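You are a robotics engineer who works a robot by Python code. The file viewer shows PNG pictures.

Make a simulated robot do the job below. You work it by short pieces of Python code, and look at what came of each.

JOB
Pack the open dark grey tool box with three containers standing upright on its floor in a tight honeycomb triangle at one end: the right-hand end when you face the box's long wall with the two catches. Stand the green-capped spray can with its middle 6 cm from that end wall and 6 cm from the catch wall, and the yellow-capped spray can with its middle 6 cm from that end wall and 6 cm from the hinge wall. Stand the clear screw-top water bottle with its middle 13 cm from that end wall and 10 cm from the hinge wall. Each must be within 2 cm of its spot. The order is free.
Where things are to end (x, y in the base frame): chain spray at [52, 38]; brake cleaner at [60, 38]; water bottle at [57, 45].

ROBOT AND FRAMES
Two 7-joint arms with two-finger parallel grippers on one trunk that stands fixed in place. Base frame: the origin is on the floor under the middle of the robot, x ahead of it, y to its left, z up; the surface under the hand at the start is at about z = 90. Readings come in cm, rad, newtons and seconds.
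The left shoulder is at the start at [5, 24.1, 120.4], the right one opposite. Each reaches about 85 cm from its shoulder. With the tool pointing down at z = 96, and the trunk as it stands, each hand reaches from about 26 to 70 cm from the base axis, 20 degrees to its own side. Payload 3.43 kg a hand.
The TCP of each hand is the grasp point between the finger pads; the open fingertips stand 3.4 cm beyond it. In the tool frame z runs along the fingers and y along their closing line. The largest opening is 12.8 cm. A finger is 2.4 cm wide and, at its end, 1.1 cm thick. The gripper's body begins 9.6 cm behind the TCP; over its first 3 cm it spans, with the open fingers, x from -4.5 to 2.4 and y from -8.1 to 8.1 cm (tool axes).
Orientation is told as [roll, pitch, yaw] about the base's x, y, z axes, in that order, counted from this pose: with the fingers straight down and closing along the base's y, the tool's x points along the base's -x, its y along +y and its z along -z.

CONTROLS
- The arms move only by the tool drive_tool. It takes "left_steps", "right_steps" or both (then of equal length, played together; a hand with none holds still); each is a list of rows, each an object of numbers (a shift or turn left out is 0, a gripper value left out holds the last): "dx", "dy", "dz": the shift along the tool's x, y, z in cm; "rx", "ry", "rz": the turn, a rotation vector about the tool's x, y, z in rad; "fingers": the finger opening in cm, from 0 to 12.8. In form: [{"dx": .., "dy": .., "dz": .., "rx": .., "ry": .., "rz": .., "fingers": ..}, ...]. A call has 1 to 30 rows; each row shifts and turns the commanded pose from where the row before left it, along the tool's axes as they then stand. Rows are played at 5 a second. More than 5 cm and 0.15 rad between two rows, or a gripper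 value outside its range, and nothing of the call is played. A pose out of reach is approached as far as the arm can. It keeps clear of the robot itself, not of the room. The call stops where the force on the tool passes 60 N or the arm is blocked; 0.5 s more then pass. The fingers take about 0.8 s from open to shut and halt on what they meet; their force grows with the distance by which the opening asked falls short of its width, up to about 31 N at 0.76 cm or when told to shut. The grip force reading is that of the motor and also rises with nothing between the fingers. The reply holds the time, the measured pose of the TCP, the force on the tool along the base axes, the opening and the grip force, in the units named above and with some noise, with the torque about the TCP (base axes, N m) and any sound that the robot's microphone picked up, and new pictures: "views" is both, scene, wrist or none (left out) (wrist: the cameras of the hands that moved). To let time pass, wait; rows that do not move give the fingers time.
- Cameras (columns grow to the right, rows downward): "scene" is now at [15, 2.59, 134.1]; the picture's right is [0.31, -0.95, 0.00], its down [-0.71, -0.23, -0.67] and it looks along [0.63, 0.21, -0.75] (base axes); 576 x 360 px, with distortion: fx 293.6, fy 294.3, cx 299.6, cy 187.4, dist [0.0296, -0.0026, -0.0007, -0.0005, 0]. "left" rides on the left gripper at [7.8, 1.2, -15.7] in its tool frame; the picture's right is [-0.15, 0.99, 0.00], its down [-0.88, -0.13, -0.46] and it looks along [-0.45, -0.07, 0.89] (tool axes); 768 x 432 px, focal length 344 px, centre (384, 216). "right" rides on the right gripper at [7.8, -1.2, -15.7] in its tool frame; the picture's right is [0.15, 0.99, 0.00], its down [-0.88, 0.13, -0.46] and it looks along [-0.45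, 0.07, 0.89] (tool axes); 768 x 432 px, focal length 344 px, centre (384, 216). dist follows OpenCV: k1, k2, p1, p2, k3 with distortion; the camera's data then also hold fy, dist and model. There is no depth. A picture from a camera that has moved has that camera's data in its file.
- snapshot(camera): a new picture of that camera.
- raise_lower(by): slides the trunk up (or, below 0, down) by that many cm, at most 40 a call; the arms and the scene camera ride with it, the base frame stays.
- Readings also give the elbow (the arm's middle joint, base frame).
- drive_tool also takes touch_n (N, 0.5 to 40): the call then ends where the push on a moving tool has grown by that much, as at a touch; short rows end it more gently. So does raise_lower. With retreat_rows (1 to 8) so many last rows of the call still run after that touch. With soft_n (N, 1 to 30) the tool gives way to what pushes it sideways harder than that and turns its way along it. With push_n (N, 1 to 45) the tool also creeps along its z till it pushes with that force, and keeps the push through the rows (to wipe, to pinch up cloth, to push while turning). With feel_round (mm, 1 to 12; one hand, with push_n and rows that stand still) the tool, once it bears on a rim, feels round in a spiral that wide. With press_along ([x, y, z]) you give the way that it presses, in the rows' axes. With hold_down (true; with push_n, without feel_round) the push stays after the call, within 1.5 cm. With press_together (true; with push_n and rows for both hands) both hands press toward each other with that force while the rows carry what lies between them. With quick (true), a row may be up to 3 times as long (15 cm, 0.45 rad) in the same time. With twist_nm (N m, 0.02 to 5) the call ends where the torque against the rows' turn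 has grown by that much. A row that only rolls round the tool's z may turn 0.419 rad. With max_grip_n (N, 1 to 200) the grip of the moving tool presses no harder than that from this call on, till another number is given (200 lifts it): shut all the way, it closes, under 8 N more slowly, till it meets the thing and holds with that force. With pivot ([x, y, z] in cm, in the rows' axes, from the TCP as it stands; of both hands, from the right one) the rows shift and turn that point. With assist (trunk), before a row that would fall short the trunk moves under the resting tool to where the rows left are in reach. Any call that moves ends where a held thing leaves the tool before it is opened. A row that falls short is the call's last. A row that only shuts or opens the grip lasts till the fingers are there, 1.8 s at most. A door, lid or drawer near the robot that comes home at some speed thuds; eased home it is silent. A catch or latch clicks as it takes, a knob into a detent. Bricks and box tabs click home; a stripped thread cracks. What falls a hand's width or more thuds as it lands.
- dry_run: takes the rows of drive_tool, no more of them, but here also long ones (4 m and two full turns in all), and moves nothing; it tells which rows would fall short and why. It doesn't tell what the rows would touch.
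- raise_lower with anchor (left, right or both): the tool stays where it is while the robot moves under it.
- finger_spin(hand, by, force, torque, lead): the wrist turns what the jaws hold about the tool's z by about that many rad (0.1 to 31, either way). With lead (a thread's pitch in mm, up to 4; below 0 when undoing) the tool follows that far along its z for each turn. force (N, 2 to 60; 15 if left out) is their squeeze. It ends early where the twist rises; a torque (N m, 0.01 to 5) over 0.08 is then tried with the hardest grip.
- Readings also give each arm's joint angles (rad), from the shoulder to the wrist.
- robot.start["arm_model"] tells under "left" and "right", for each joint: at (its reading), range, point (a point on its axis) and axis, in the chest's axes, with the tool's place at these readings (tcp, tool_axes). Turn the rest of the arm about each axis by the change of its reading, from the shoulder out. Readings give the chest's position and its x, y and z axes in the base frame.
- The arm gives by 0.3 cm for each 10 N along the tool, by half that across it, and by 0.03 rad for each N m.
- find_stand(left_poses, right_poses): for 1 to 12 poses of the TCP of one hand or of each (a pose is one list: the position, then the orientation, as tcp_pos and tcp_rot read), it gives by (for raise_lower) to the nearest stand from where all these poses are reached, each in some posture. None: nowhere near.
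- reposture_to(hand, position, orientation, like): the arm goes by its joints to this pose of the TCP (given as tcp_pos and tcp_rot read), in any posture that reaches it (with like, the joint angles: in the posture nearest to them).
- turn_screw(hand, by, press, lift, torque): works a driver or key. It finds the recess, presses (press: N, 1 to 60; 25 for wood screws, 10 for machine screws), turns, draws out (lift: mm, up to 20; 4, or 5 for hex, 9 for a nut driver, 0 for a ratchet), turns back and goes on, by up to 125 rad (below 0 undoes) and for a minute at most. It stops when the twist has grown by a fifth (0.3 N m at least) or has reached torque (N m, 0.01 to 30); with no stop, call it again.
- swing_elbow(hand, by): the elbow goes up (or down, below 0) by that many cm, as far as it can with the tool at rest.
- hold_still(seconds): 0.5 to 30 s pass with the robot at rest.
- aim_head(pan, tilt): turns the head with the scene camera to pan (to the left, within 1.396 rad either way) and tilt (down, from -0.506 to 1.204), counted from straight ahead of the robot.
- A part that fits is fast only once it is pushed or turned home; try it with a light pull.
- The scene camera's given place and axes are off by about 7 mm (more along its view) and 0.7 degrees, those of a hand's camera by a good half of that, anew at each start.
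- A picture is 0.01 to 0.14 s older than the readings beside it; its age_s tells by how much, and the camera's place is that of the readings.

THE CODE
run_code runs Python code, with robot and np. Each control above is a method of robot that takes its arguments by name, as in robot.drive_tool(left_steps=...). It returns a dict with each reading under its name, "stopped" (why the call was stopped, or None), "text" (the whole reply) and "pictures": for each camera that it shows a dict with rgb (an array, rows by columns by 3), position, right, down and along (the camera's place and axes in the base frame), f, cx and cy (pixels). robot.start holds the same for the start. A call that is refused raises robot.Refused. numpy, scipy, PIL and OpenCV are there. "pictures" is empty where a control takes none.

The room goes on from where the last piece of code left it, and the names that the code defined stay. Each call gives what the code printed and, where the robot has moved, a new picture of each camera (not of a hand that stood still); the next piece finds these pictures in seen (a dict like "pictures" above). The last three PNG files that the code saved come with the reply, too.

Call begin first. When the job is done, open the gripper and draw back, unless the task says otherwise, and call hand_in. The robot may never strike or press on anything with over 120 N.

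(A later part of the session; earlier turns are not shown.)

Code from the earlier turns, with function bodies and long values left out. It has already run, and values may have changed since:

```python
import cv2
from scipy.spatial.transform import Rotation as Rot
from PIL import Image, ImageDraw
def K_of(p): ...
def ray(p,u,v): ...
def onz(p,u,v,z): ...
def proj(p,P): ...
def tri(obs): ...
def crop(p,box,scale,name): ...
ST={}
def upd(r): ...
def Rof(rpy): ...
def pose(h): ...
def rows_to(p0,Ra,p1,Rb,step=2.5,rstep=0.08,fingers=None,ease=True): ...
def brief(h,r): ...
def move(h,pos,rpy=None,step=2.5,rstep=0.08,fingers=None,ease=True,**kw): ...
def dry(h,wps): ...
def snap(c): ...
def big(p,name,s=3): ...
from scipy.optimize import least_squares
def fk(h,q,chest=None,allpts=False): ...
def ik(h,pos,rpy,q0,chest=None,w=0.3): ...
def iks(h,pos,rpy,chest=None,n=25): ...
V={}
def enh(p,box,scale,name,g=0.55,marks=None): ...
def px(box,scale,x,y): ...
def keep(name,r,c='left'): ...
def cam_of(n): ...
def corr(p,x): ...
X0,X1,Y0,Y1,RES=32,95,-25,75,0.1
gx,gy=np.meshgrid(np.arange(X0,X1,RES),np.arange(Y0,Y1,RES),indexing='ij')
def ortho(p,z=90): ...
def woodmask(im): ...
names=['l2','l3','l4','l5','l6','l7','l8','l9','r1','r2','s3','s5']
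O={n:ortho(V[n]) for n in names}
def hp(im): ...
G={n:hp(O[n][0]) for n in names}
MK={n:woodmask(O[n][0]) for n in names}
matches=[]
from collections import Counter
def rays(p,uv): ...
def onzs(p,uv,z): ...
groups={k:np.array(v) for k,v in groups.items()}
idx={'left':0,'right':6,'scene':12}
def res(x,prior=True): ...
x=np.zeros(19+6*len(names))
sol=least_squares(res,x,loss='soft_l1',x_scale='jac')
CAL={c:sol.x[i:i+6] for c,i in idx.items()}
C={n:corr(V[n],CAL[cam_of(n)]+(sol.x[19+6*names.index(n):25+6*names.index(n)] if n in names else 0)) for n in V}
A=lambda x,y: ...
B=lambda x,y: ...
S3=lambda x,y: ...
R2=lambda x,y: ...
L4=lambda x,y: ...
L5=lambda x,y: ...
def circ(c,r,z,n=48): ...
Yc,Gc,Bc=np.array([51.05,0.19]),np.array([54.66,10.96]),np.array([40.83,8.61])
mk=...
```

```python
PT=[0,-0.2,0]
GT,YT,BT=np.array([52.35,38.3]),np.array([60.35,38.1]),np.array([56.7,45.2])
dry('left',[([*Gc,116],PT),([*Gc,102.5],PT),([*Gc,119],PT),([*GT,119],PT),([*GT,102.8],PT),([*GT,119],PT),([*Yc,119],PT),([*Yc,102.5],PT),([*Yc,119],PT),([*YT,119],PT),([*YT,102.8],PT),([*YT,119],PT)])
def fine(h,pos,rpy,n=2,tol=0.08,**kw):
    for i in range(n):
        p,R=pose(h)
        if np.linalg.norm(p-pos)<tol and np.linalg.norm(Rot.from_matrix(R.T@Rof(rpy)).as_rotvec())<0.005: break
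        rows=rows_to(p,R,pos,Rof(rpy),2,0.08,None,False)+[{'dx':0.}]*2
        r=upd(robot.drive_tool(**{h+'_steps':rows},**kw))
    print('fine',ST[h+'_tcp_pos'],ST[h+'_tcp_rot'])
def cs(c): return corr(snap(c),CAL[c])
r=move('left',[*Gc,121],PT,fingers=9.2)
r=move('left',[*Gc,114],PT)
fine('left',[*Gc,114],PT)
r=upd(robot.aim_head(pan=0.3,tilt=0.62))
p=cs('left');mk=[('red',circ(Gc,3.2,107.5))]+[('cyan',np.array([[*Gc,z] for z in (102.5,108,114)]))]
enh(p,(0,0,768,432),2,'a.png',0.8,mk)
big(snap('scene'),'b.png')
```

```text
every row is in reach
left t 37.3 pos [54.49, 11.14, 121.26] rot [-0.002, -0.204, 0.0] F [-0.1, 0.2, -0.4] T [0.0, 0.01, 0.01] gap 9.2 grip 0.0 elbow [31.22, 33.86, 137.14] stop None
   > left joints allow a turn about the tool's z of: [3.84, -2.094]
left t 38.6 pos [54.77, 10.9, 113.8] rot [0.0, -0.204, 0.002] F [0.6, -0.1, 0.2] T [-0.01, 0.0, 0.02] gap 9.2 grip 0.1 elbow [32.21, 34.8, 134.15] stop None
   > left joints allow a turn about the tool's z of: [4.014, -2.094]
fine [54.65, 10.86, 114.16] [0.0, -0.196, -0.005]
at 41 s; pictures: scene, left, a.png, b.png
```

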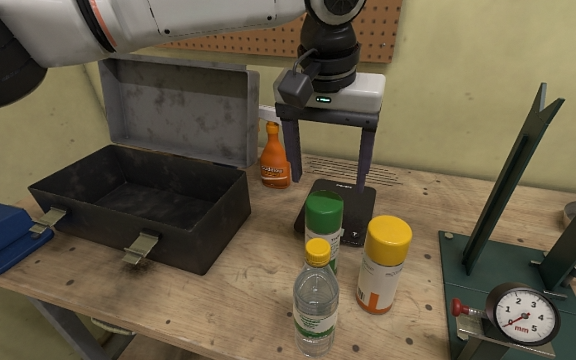

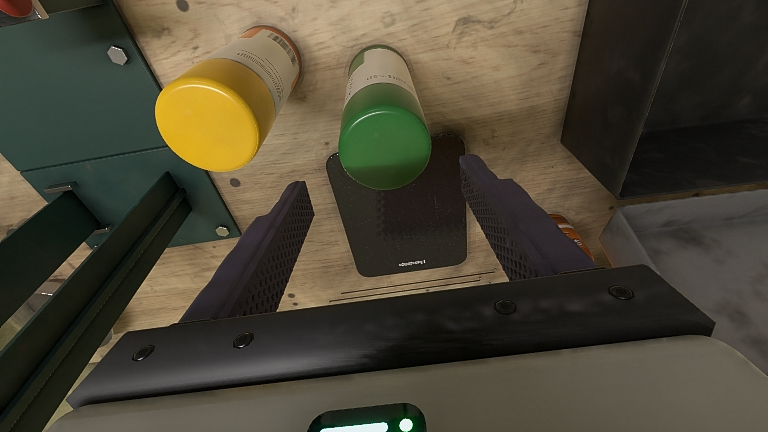

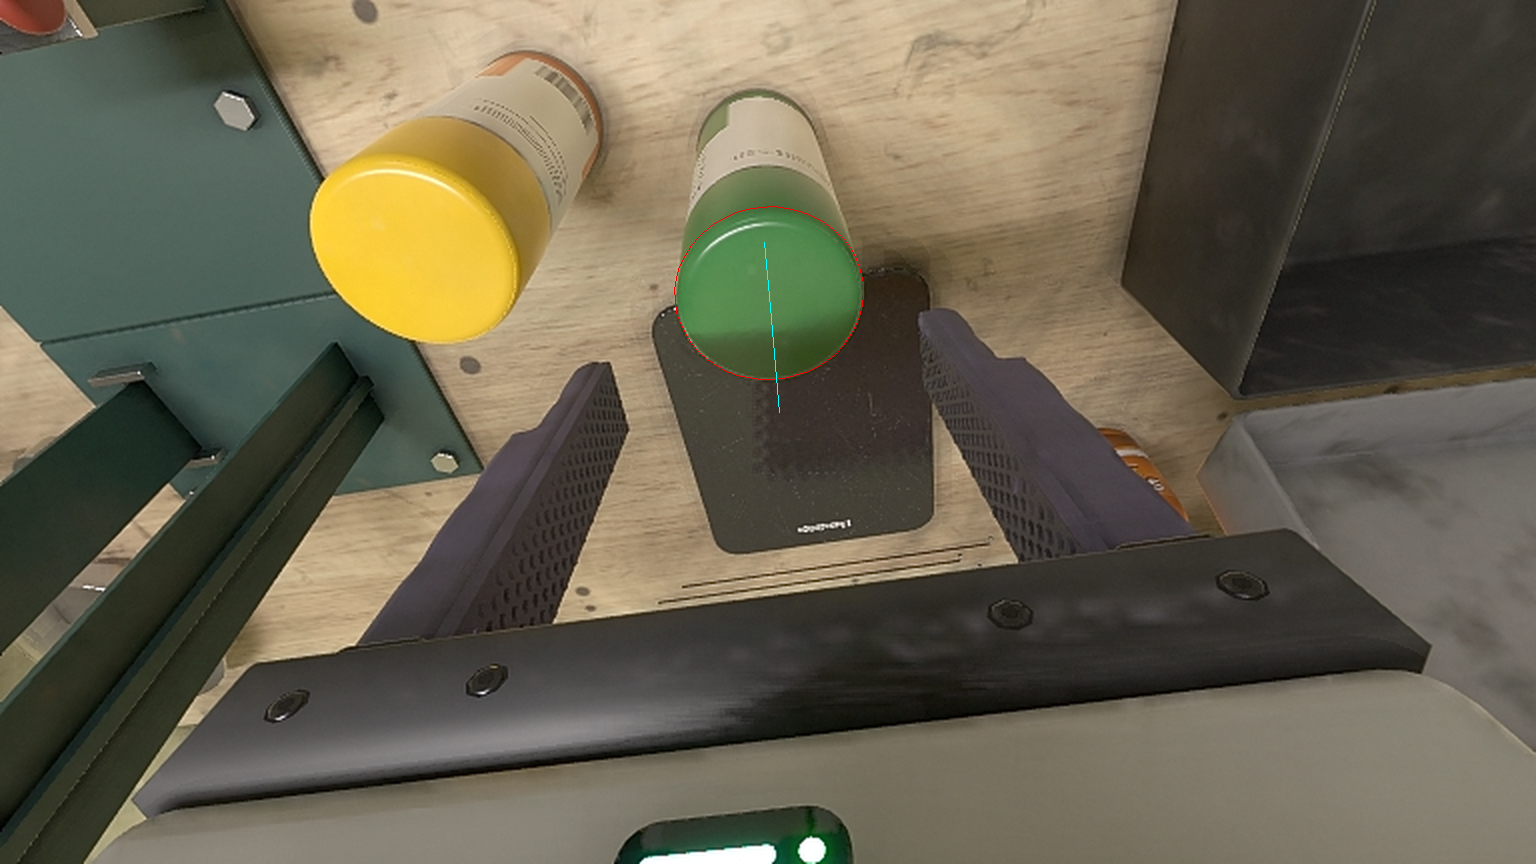

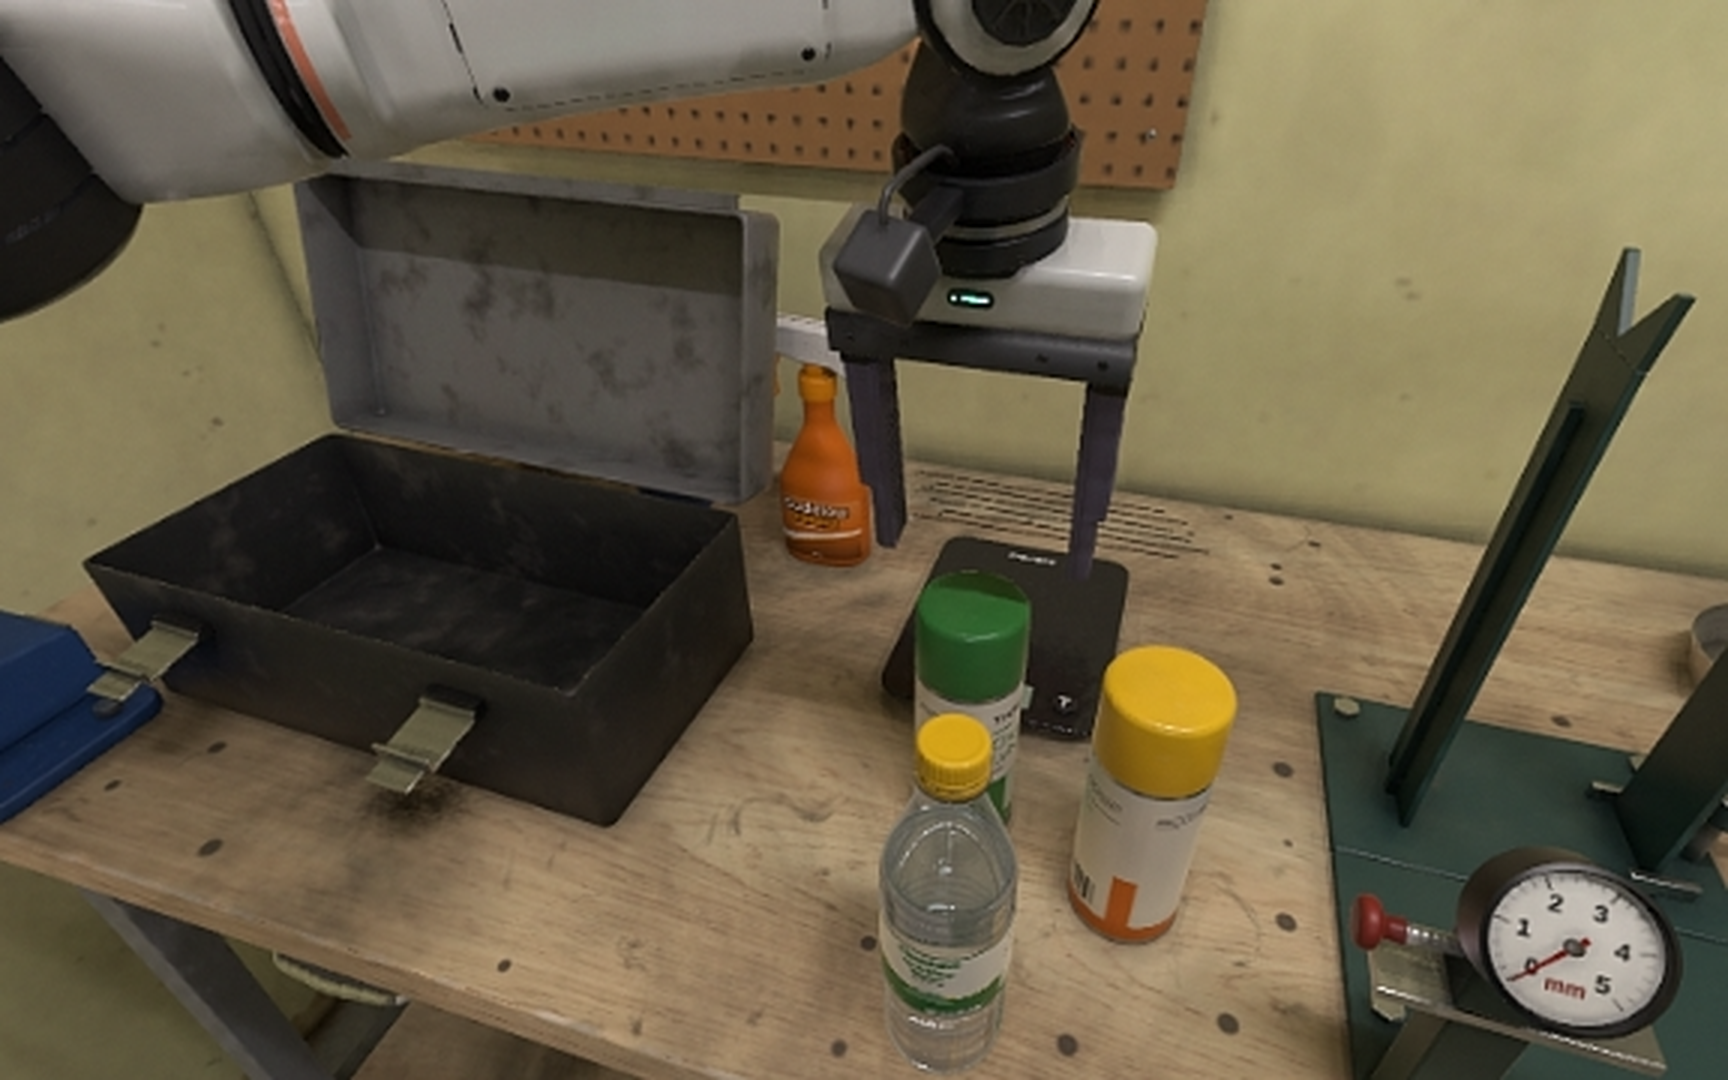

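```python
r=move('left',[*Gc,106],PT,step=1.0,touch_n=4)
if not r['stopped']:
    r=move('left',[*Gc,102.4],PT,step=0.8,touch_n=4)
big(snap('scene'),'b.png')
```

```text
left t 45.4 pos [54.77, 10.96, 106.05] rot [0.002, -0.204, 0.005] F [-0.8, -0.2, -0.1] T [0.03, -0.02, -0.01] gap 9.2 grip 0.0 elbow [32.93, 35.39, 130.75] stop None
   > left joints allow a turn about the tool's z of: [4.014, -1.92]
left t 47.6 pos [54.64, 10.89, 102.31] rot [0.004, -0.202, -0.005] F [0.8, 0.0, -0.5] T [-0.04, -0.01, 0.0] gap 9.2 grip 0.1 elbow [33.44, 35.95, 128.74] stop None
   > left joints allow a turn about the tool's z of: [4.014, -1.92]
at 48 s; pictures: scene, left, b.png
```

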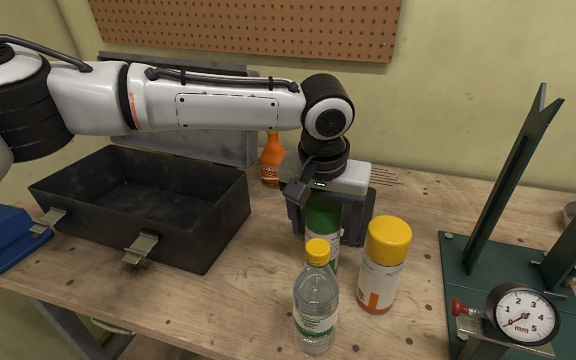

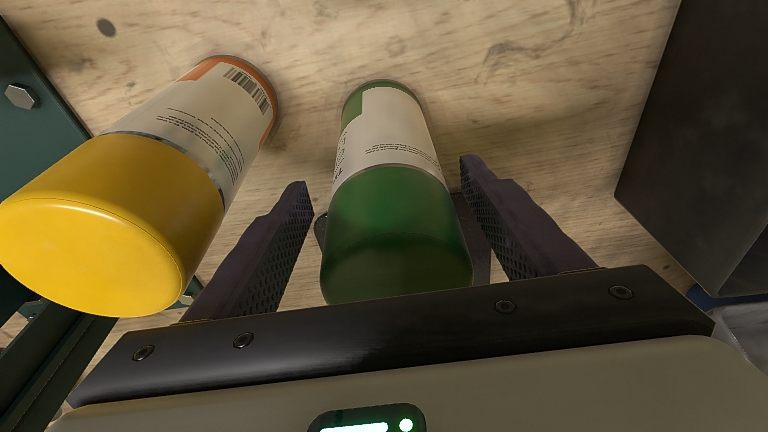

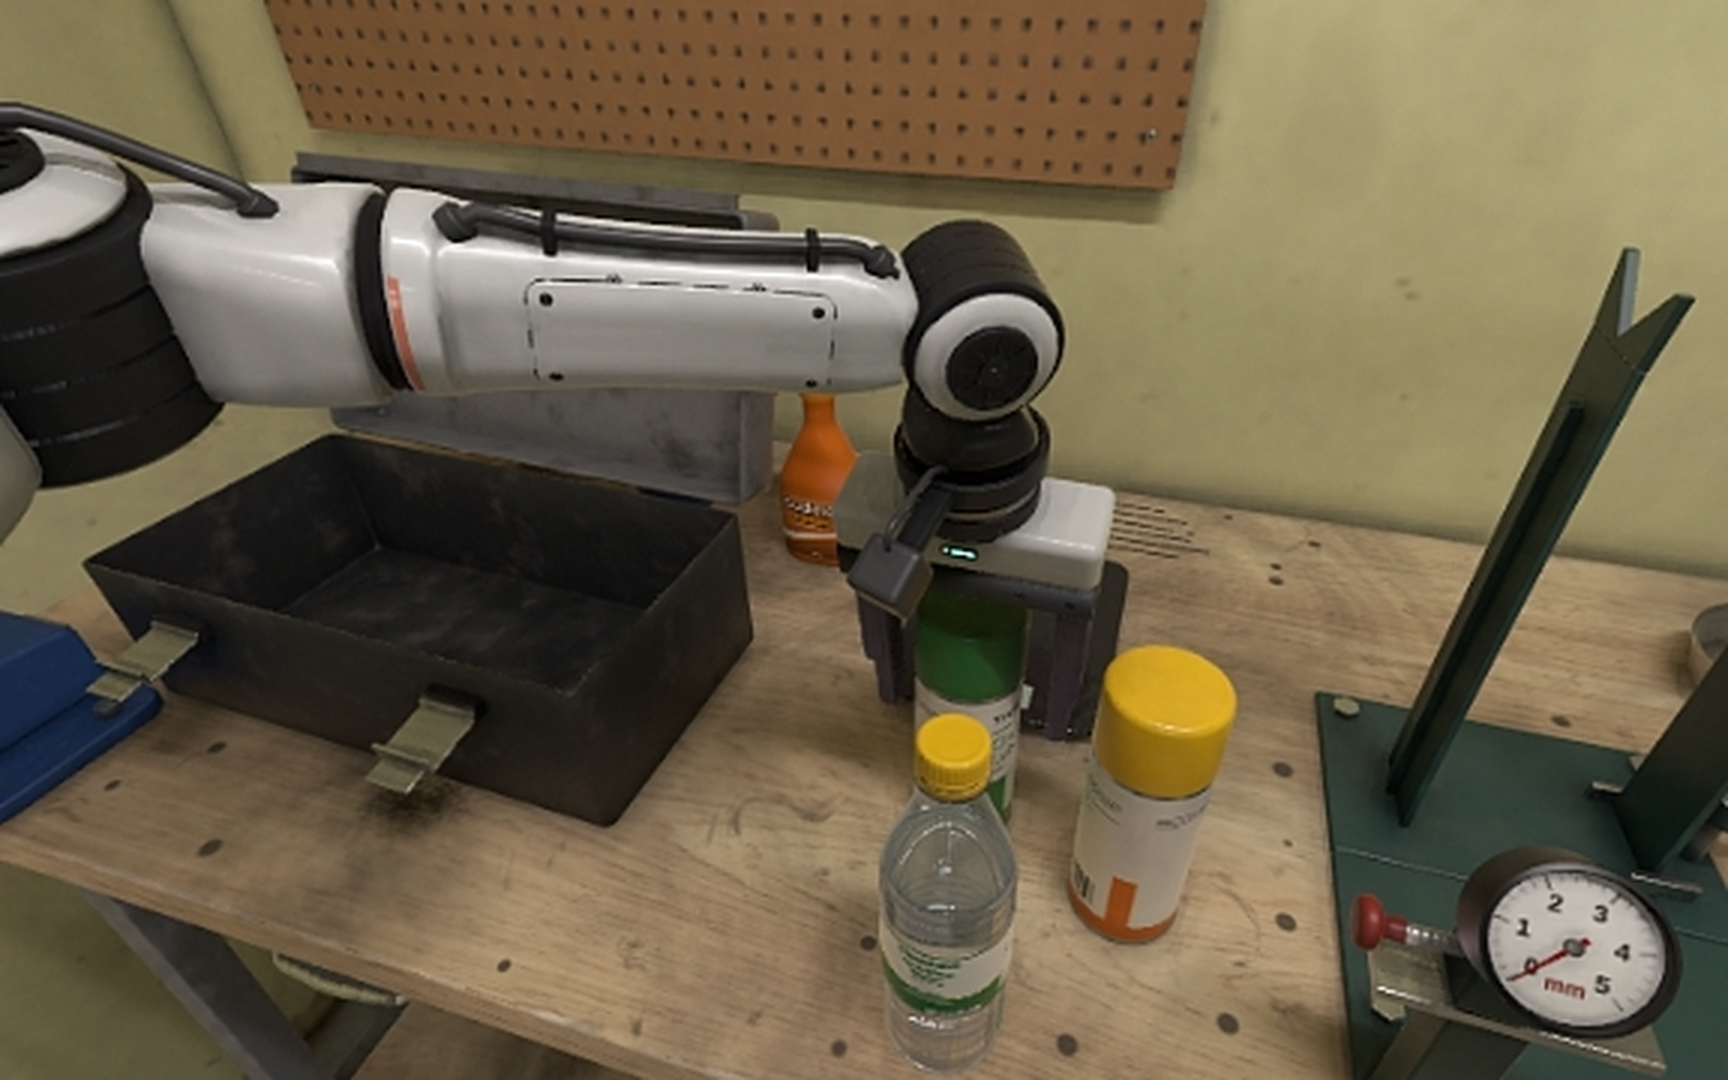

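```python
def grip(h,vals,**kw):
    r=upd(robot.drive_tool(**{h+'_steps':[{'fingers':float(v)} for v in vals]},**kw));brief(h,r);return r
r=grip('left',[8.0,7.2,6.7,6.2,5.2,5.2,5.2])
Pg=pose('left')[0];print(Pg)
r=move('left',Pg+[0,0,3],None,step=0.8)
r=upd(robot.hold_still(seconds=0.6));brief('left',r)
```

```text
left t 49.5 pos [54.66, 10.92, 102.33] rot [0.002, -0.202, -0.004] F [-0.2, 0.4, -1.4] T [-0.03, 0.01, 0.0] gap 6.58 grip 30.7 elbow [33.44, 35.95, 128.74] stop None
   > left joints allow a turn about the tool's z of: [4.014, -1.92]
[ 54.66  10.92 102.33]
left t 51.3 pos [54.67, 10.92, 105.32] rot [0.003, -0.207, -0.005] F [0.3, -0.6, 0.8] T [0.06, 0.03, 0.02] gap 6.58 grip 30.8 elbow [33.34, 35.59, 130.41] stop None
   > left joints allow a turn about the tool's z of: [4.014, -1.92]
left t 51.9 pos [54.67, 10.91, 105.32] rot [0.003, -0.207, -0.005] F [0.3, -0.7, 0.5] T [0.01, -0.02, 0.0] gap 6.58 grip 30.9 elbow [32.87, 35.55, 130.58] stop None
at 52 s; pictures: scene, left
```

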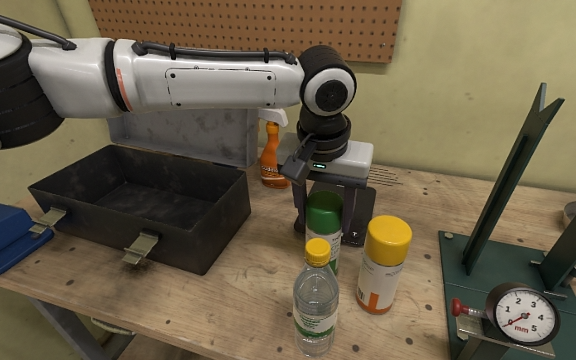

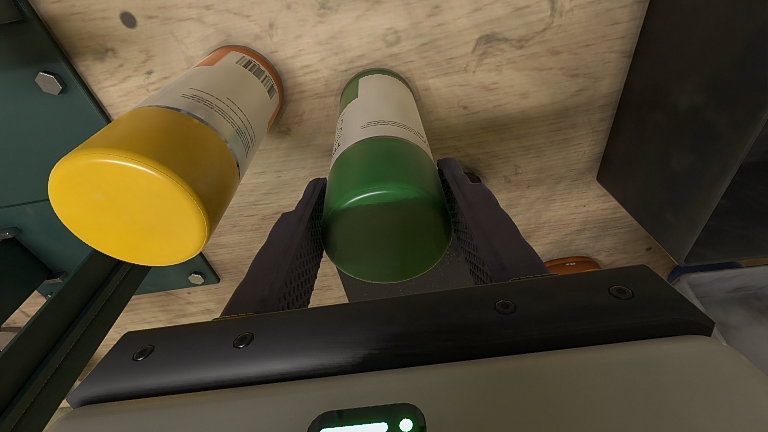

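```python
print(r['text'])
p=cs('left');mk=[('red',circ(Gc,3.2,107.5)),('red',circ(Gc,3.25,90.2))]
enh(p,(230,50,550,330),5,'a.png',0.55,mk)
s=cs('scene');enh(s,(265,130,395,290),7,'b.png',0.6,mk)
```

```text
clock: 51.9
left_tcp_pos: [54.67, 10.91, 105.32]
left_tcp_rot: [0.003, -0.207, -0.005]
left_force: [0.3, -0.7, 0.5]
left_mean force: [-0.08, -0.6, 0.05]
left_ft_torque: [0.01, -0.02, 0.0]
left_finger_gap: 6.58
left_grasp_force: 30.9
left_joint angles: [1.838, 0.447, -1.787, 1.522, 1.637, -1.386, 1.058]
left_elbow: [32.87, 35.55, 130.58]
right_tcp_pos: [28.04, -22.03, 126.31]
right_tcp_rot: [-0.001, 0.0, 0.0]
right_force: [-0.3, 0.3, 0.8]
right_mean force: [-0.02, -0.06, 0.12]
right_ft_torque: [-0.01, 0.03, -0.02]
right_finger_gap: 12.77
right_grasp_force: 0.0
right_joint angles: [2.328, 0.935, -1.452, 2.042, 2.353, -1.962, 1.299]
right_elbow: [19.37, -47.9, 137.17]
trunk travel left (down, up): [-40.4, -0.2]
chest position: [-0.02, -0.06, 123.14]
chest axes: [[1.0, 0.0, 0.0], [0.0, 1.0, 0.0001], [0.0, -0.0001, 1.0]]
head pan, tilt: [0.302, 0.62]
at 52 s; pictures: a.png, b.png
```

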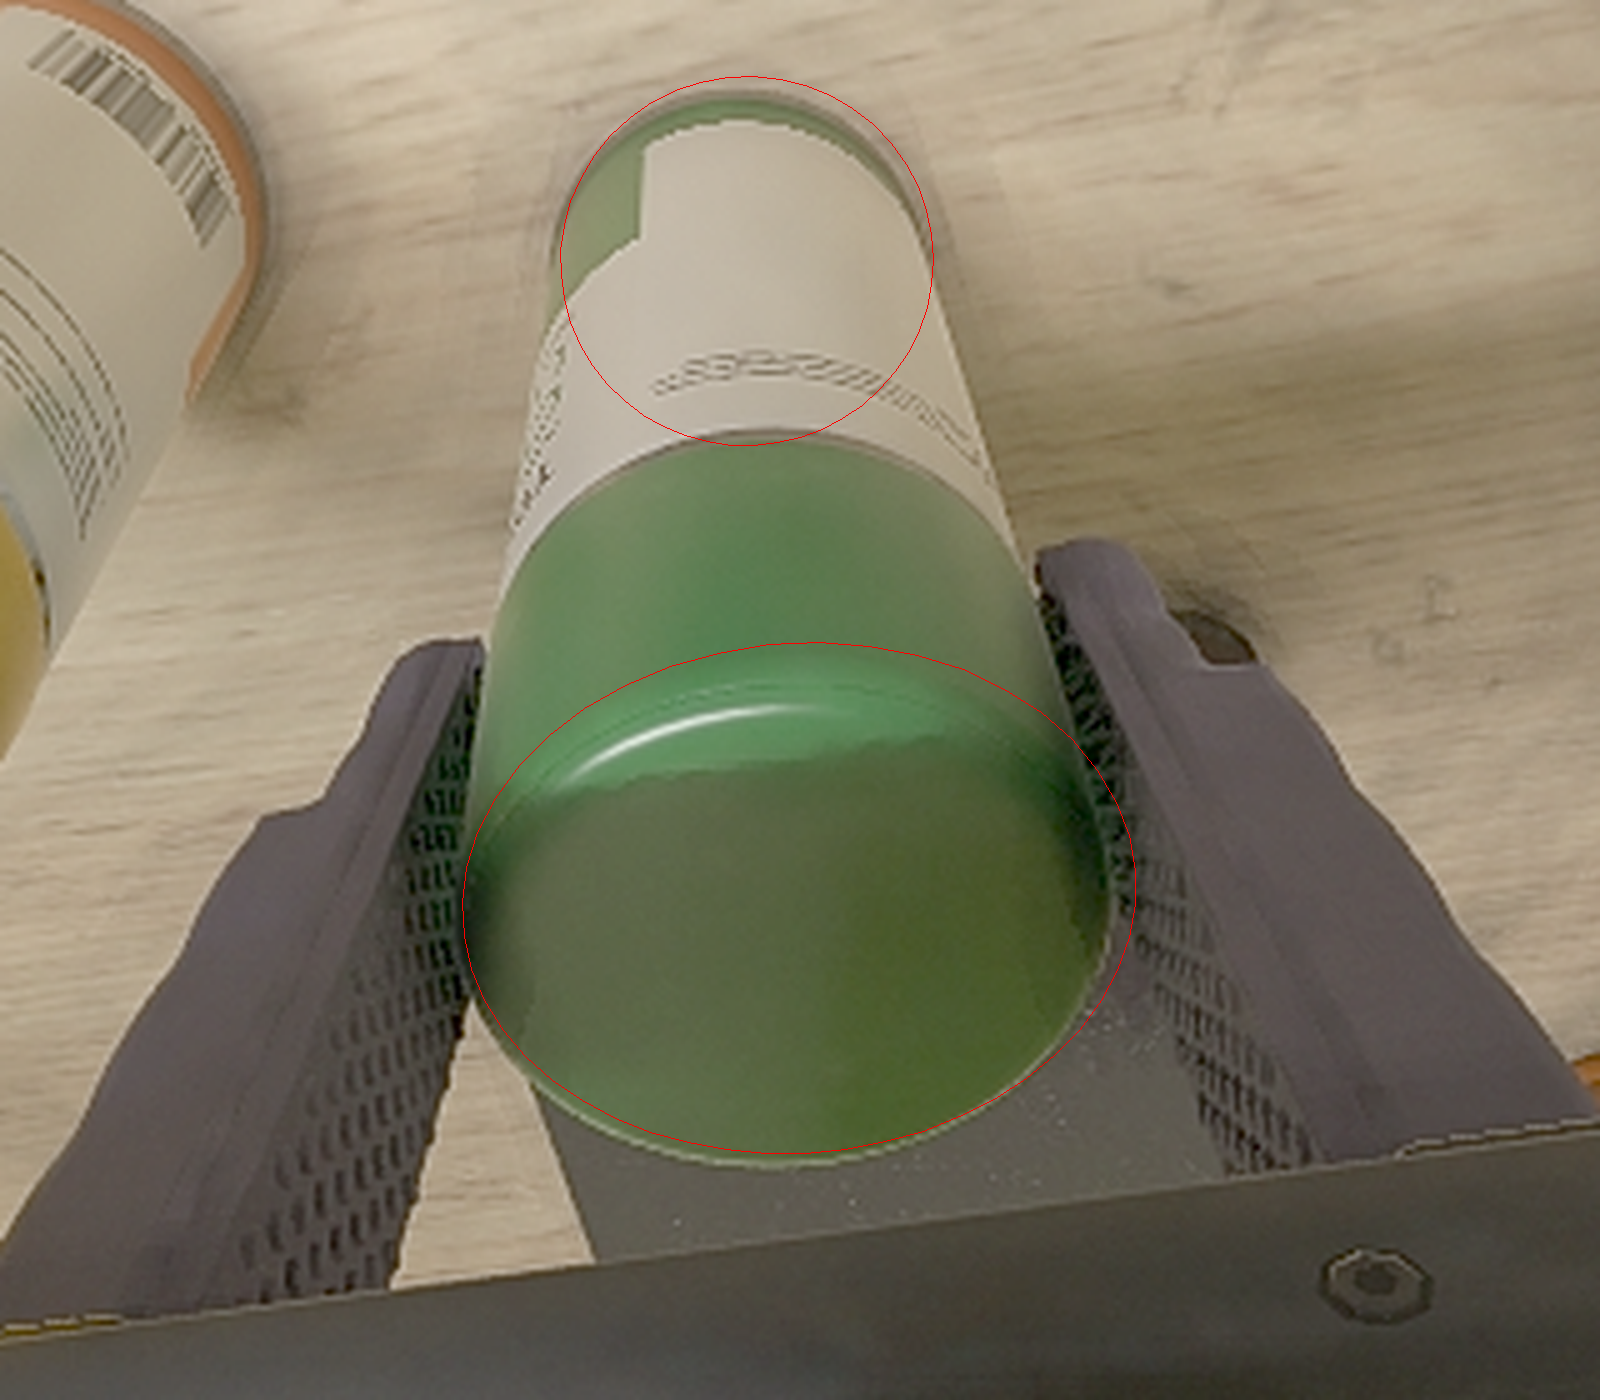

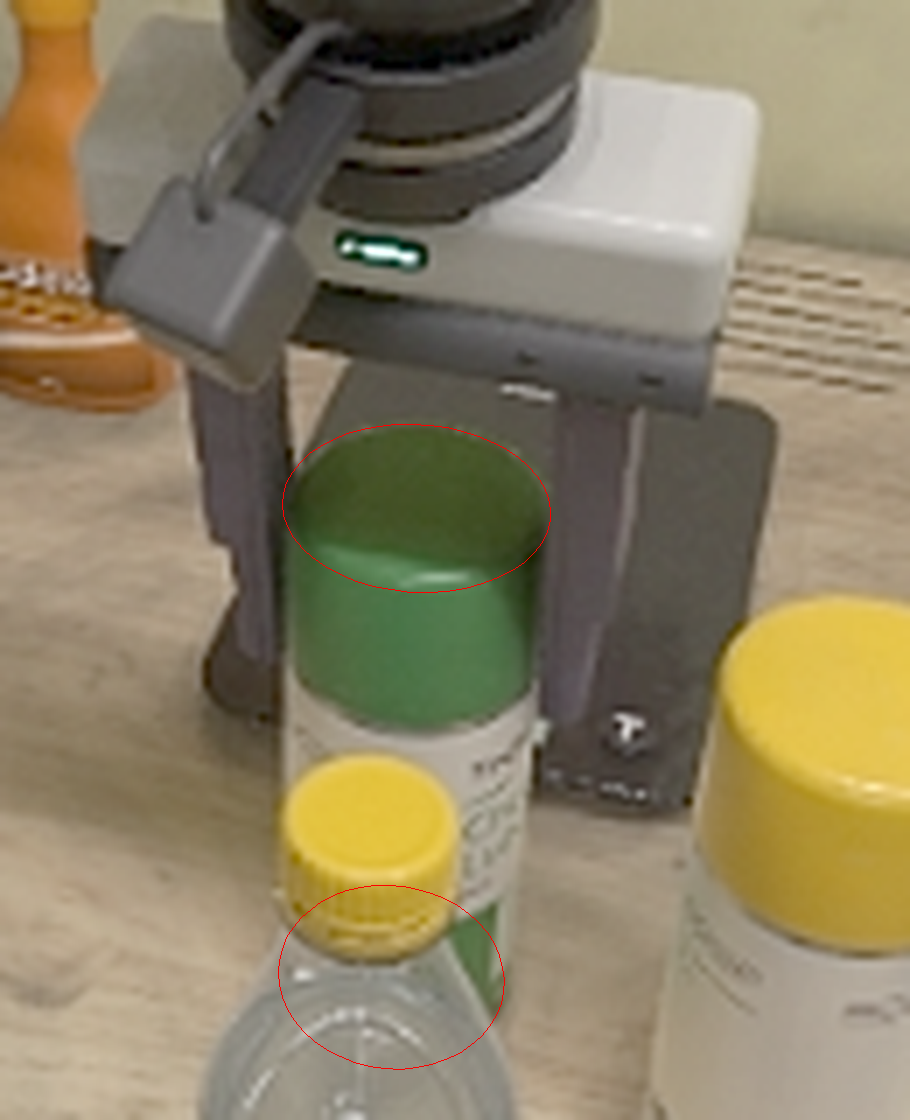

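```python
r=grip('left',[7.2,8.2,9,9,9])
r=move('left',[*Gc,116],PT,step=1.5)
for g in (7,6,5,3):
    r=grip('left',[g,g,g,g])
r=grip('left',[9.2,9.2,9.2])
```

```text
left t 53.6 pos [54.69, 10.93, 105.31] rot [-0.001, -0.197, -0.005] F [0.0, 0.2, 0.3] T [0.01, 0.0, 0.02] gap 8.95 grip 0.0 elbow [32.87, 35.55, 130.58] stop None
   > left joints allow a turn about the tool's z of: [4.014, -1.92]
left t 56.1 pos [54.49, 10.96, 115.95] rot [0.002, -0.204, 0.0] F [-0.3, 0.0, -0.9] T [0.0, -0.02, 0.02] gap 8.95 grip 0.0 elbow [31.81, 34.72, 134.53] stop None
   > left joints allow a turn about the tool's z of: [3.84, -2.094]
left t 57.5 pos [54.5, 10.97, 115.96] rot [0.002, -0.204, 0.0] F [-0.3, 0.2, -0.5] T [0.01, -0.02, -0.01] gap 6.96 grip 0.0 elbow [31.81, 34.72, 134.53] stop None
   > left joints allow a turn about the tool's z of: [3.84, -2.094]
left t 58.9 pos [54.5, 10.97, 115.96] rot [0.002, -0.204, 0.0] F [-0.5, -1.0, -0.5] T [-0.03, 0.05, 0.0] gap 5.96 grip 0.1 elbow [31.81, 34.72, 134.53] stop None
   > left joints allow a turn about the tool's z of: [3.84, -2.094]
left t 60.1 pos [54.5, 10.97, 115.96] rot [0.002, -0.204, 0.0] F [-0.9, 0.0, 0.0] T [0.0, -0.01, 0.03] gap 4.98 grip 0.1 elbow [31.81, 34.72, 134.53] stop None
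   > left joints allow a turn about the tool's z of: [3.84, -2.094]
left t 61.5 pos [54.5, 10.97, 115.96] rot [0.002, -0.204, 0.0] F [-0.2, 0.1, -0.8] T [0.01, -0.04, 0.02] gap 2.96 grip 0.1 elbow [31.81, 34.72, 134.53] stop None
   > left joints allow a turn about the tool's z of: [3.84, -2.094]
left t 63.1 pos [54.5, 10.97, 115.96] rot [0.002, -0.204, 0.0] F [-0.3, 0.7, -0.2] T [0.01, -0.04, 0.01] gap 9.15 grip 0.1 elbow [31.81, 34.72, 134.53] stop None
   > left joints allow a turn about the tool's z of: [3.84, -2.094]
at 63 s; pictures: scene, left
```

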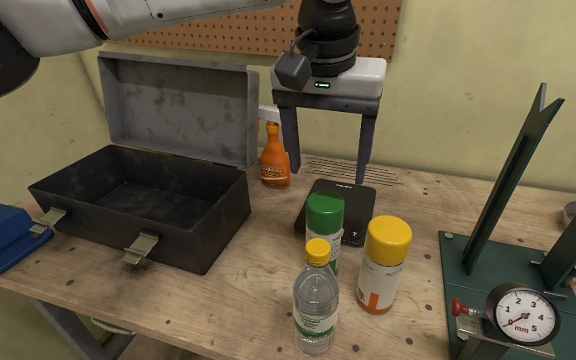

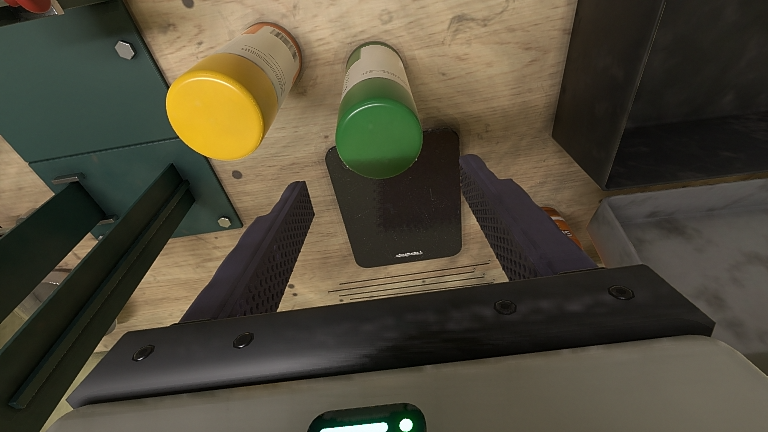

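```python
p=cs('left');enh(p,(280,20,480,200),6,'a.png',0.8,[('red',circ(Gc,3.15,107.6)),('red',circ(Gc,3.25,90.3))])
r=move('left',[*Gc,106],PT,step=1.0,touch_n=4)
if not r['stopped']: r=move('left',[Gc[0],Gc[1]-0.05,102.2],PT,step=0.8,touch_n=4)
r=grip('left',[8.0,7.2,6.7,6.0,0,0,0])
Pg=pose('left')[0];print(Pg)
g0=snap('left')
def still(h='left',s=0.6):
    r=upd(robot.hold_still(seconds=s));print('  still',r[h+'_tcp_pos'],'meanF',r[h+'_mean force'],'T',r[h+'_ft_torque'],'gap',r[h+'_finger_gap'],r[h+'_grasp_force']);return np.array(r[h+'_mean force'])
still()
for dz in (0.4,1.0):
    r=move('left',Pg+[0,0,dz],None,step=0.3);still()
g1=snap('left')
Image.fromarray(np.hstack([g0['rgb'][50:330,260:520],g1['rgb'][50:330,260:520]])).resize((1560,840),Image.LANCZOS).save('b.png')
```

```text
left t 67.8 pos [54.69, 10.84, 106.06] rot [0.002, -0.204, 0.0] F [-0.1, -0.2, 0.0] T [-0.01, -0.03, -0.02] gap 9.15 grip 0.1 elbow [32.87, 35.51, 130.18] stop None
   > left joints allow a turn about the tool's z of: [4.014, -1.92]
left t 70.0 pos [54.47, 11.09, 102.31] rot [-0.002, -0.197, -0.002] F [0.6, 0.7, -0.5] T [-0.01, 0.0, -0.03] gap 9.15 grip 0.1 elbow [33.36, 35.52, 128.99] stop None
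   > left joints allow a turn about the tool's z of: [4.014, -1.92]
left t 72.2 pos [54.65, 10.89, 102.24] rot [0.0, -0.195, -0.002] F [-0.1, -0.8, -0.5] T [0.05, 0.0, -0.01] gap 6.54 grip 30.7 elbow [33.42, 35.71, 129.04] stop None
   > left joints allow a turn about the tool's z of: [4.014, -1.92]
[ 54.65  10.89 102.24]
  still [54.65, 10.89, 102.24] meanF [-0.19, -0.24, -0.07] T [0.06, -0.04, -0.01] gap 6.54 31.1
left t 73.8 pos [54.54, 11.07, 102.56] rot [0.0, -0.195, -0.002] F [0.6, -0.5, -3.2] T [0.07, 0.0, -0.03] gap 6.54 grip 31.0 elbow [32.98, 35.6, 128.97] stop None
   > left joints allow a turn about the tool's z of: [4.014, -1.92]
  still [54.58, 11.09, 102.58] meanF [-0.15, 0.32, -2.86] T [0.05, 0.05, -0.02] gap 6.54 31.0
left t 75.5 pos [54.78, 10.78, 103.38] rot [-0.002, -0.195, -0.002] F [-0.2, 0.7, -2.6] T [0.0, 0.02, 0.03] gap 6.54 grip 30.3 elbow [33.44, 35.65, 129.26] stop None
   > left joints allow a turn about the tool's z of: [4.014, -1.92]
  still [54.79, 10.79, 103.35] meanF [-0.17, -0.28, -3.23] T [0.01, 0.01, -0.01] gap 6.54 30.7
at 76 s; pictures: scene, left, a.png, b.png
```

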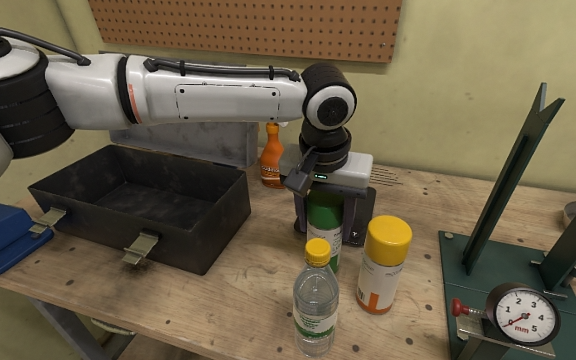

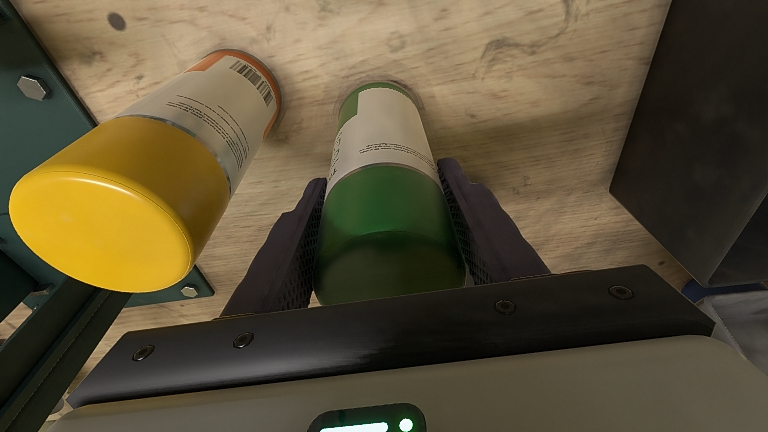

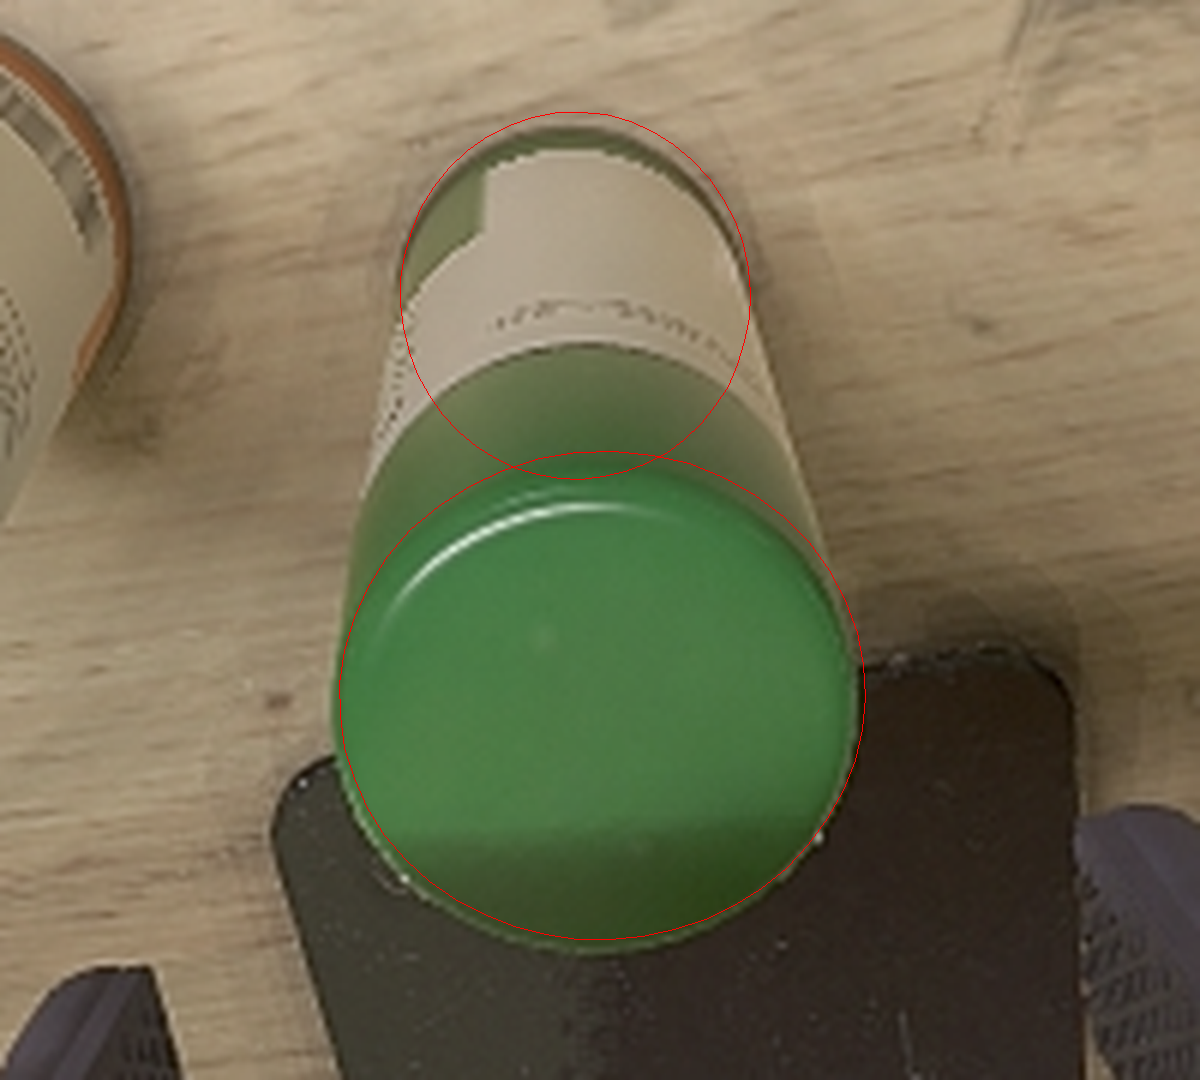

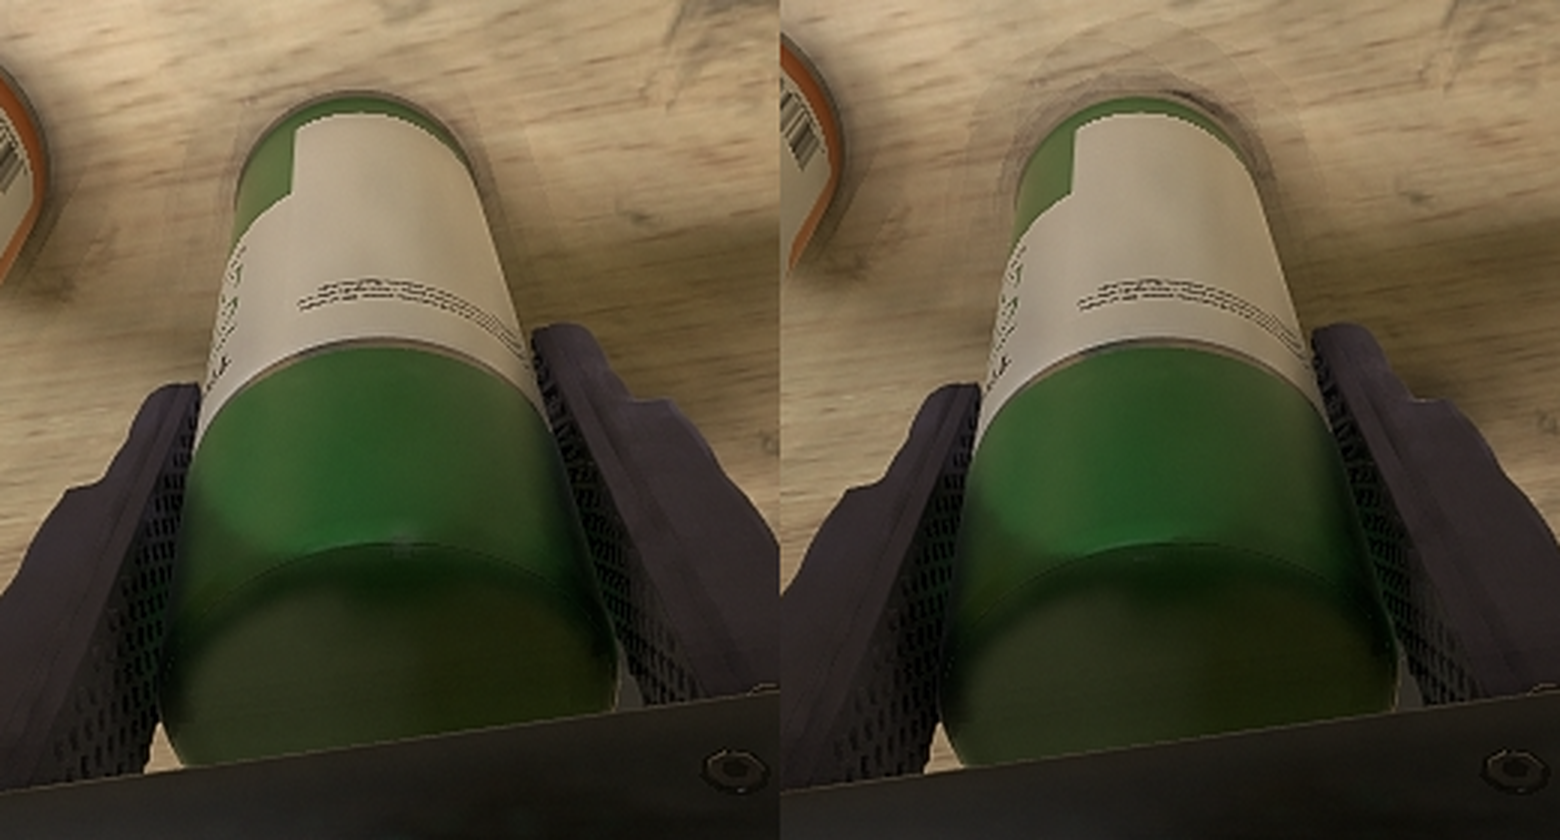

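```python
def rel(h,d,**kw): return move(h,pose(h)[0]+np.array(d,float),None,**kw)
def shift_between(a,b,box):
    x0,y0,x1,y1=box
    ga=cv2.cvtColor(a['rgb'],cv2.COLOR_RGB2GRAY);gb=cv2.cvtColor(b['rgb'],cv2.COLOR_RGB2GRAY)
    c=cv2.matchTemplate(gb[y0-20:y1+20,x0-20:x1+20],ga[y0:y1,x0:x1],cv2.TM_CCOEFF_NORMED)
    _,mx,_,l=cv2.minMaxLoc(c);return l[0]-20,l[1]-20,round(mx,2)
GB=(345,90,415,185)
r=rel('left',[0,0,1.5],step=1.5,ease=False);still(s=3)
print(shift_between(g0,snap('left'),GB))
```

```text
left t 76.8 pos [54.62, 10.75, 104.62] rot [0.0, -0.195, -0.002] F [-0.3, 0.2, -3.5] T [0.01, 0.04, -0.01] gap 6.54 grip 30.6 elbow [33.05, 35.35, 129.88] stop None
   > left joints allow a turn about the tool's z of: [4.014, -1.92]
  still [54.62, 10.73, 104.62] meanF [0.11, -0.06, -2.91] T [0.0, 0.04, -0.02] gap 6.54 30.8
(0, 0, 0.99)
at 80 s; pictures: scene, left
```

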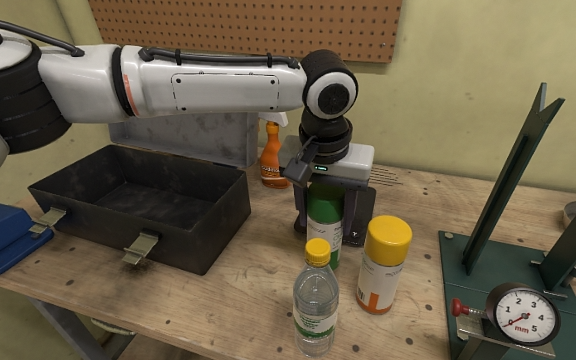

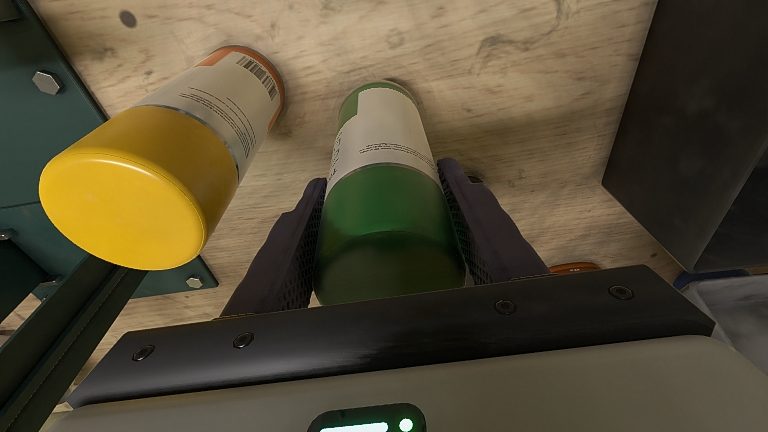

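```python
r=move('left',[54.7,13,117.6],PT,step=1.6)
print(shift_between(g0,snap('left'),GB))
if not r['stopped'] and r['left_force'][2]<-1.8:
    r=move('left',[GT[0]-0.05,GT[1],117.6],PT,step=2.0)
    still();print(shift_between(g0,snap('left'),GB))
r=upd(robot.aim_head(pan=0.7,tilt=0.62))
BOX=np.array([[46.1,32.45,102.2],[47.5,72.1,102.2],[67.9,71.7,102.2],[66.35,31.8,102.2],[46.1,32.45,102.2]])
p=cs('left');enh(p,(0,0,768,432),2,'a.png',0.55,[('red',BOX),('cyan',circ(GT,3.3,90.5)),('cyan',circ(YT,3.3,90.5)),('cyan',circ(BT,3.2,90.5))])
```

```text
left t 82.6 pos [54.85, 13.14, 117.84] rot [0.001, -0.2, 0.0] F [0.2, -0.3, -3.6] T [0.02, 0.03, 0.03] gap 6.54 grip 30.7 elbow [31.2, 35.63, 135.45] stop None
   > left joints allow a turn about the tool's z of: [3.84, -2.094]
(0, 0, 0.97)
left t 86.6 pos [52.14, 38.18, 117.48] rot [0.001, -0.2, 0.0] F [0.5, 0.7, -3.2] T [-0.01, 0.02, -0.04] gap 6.54 grip 31.0 elbow [21.17, 49.76, 131.55] stop None
   > left joints allow a turn about the tool's z of: [3.316, -2.443]
  still [52.15, 38.17, 117.47] meanF [0.05, 0.1, -3.05] T [0.02, 0.04, 0.0] gap 6.54 30.2
(0, 0, 0.9)
at 88 s; pictures: scene, left, a.png
```

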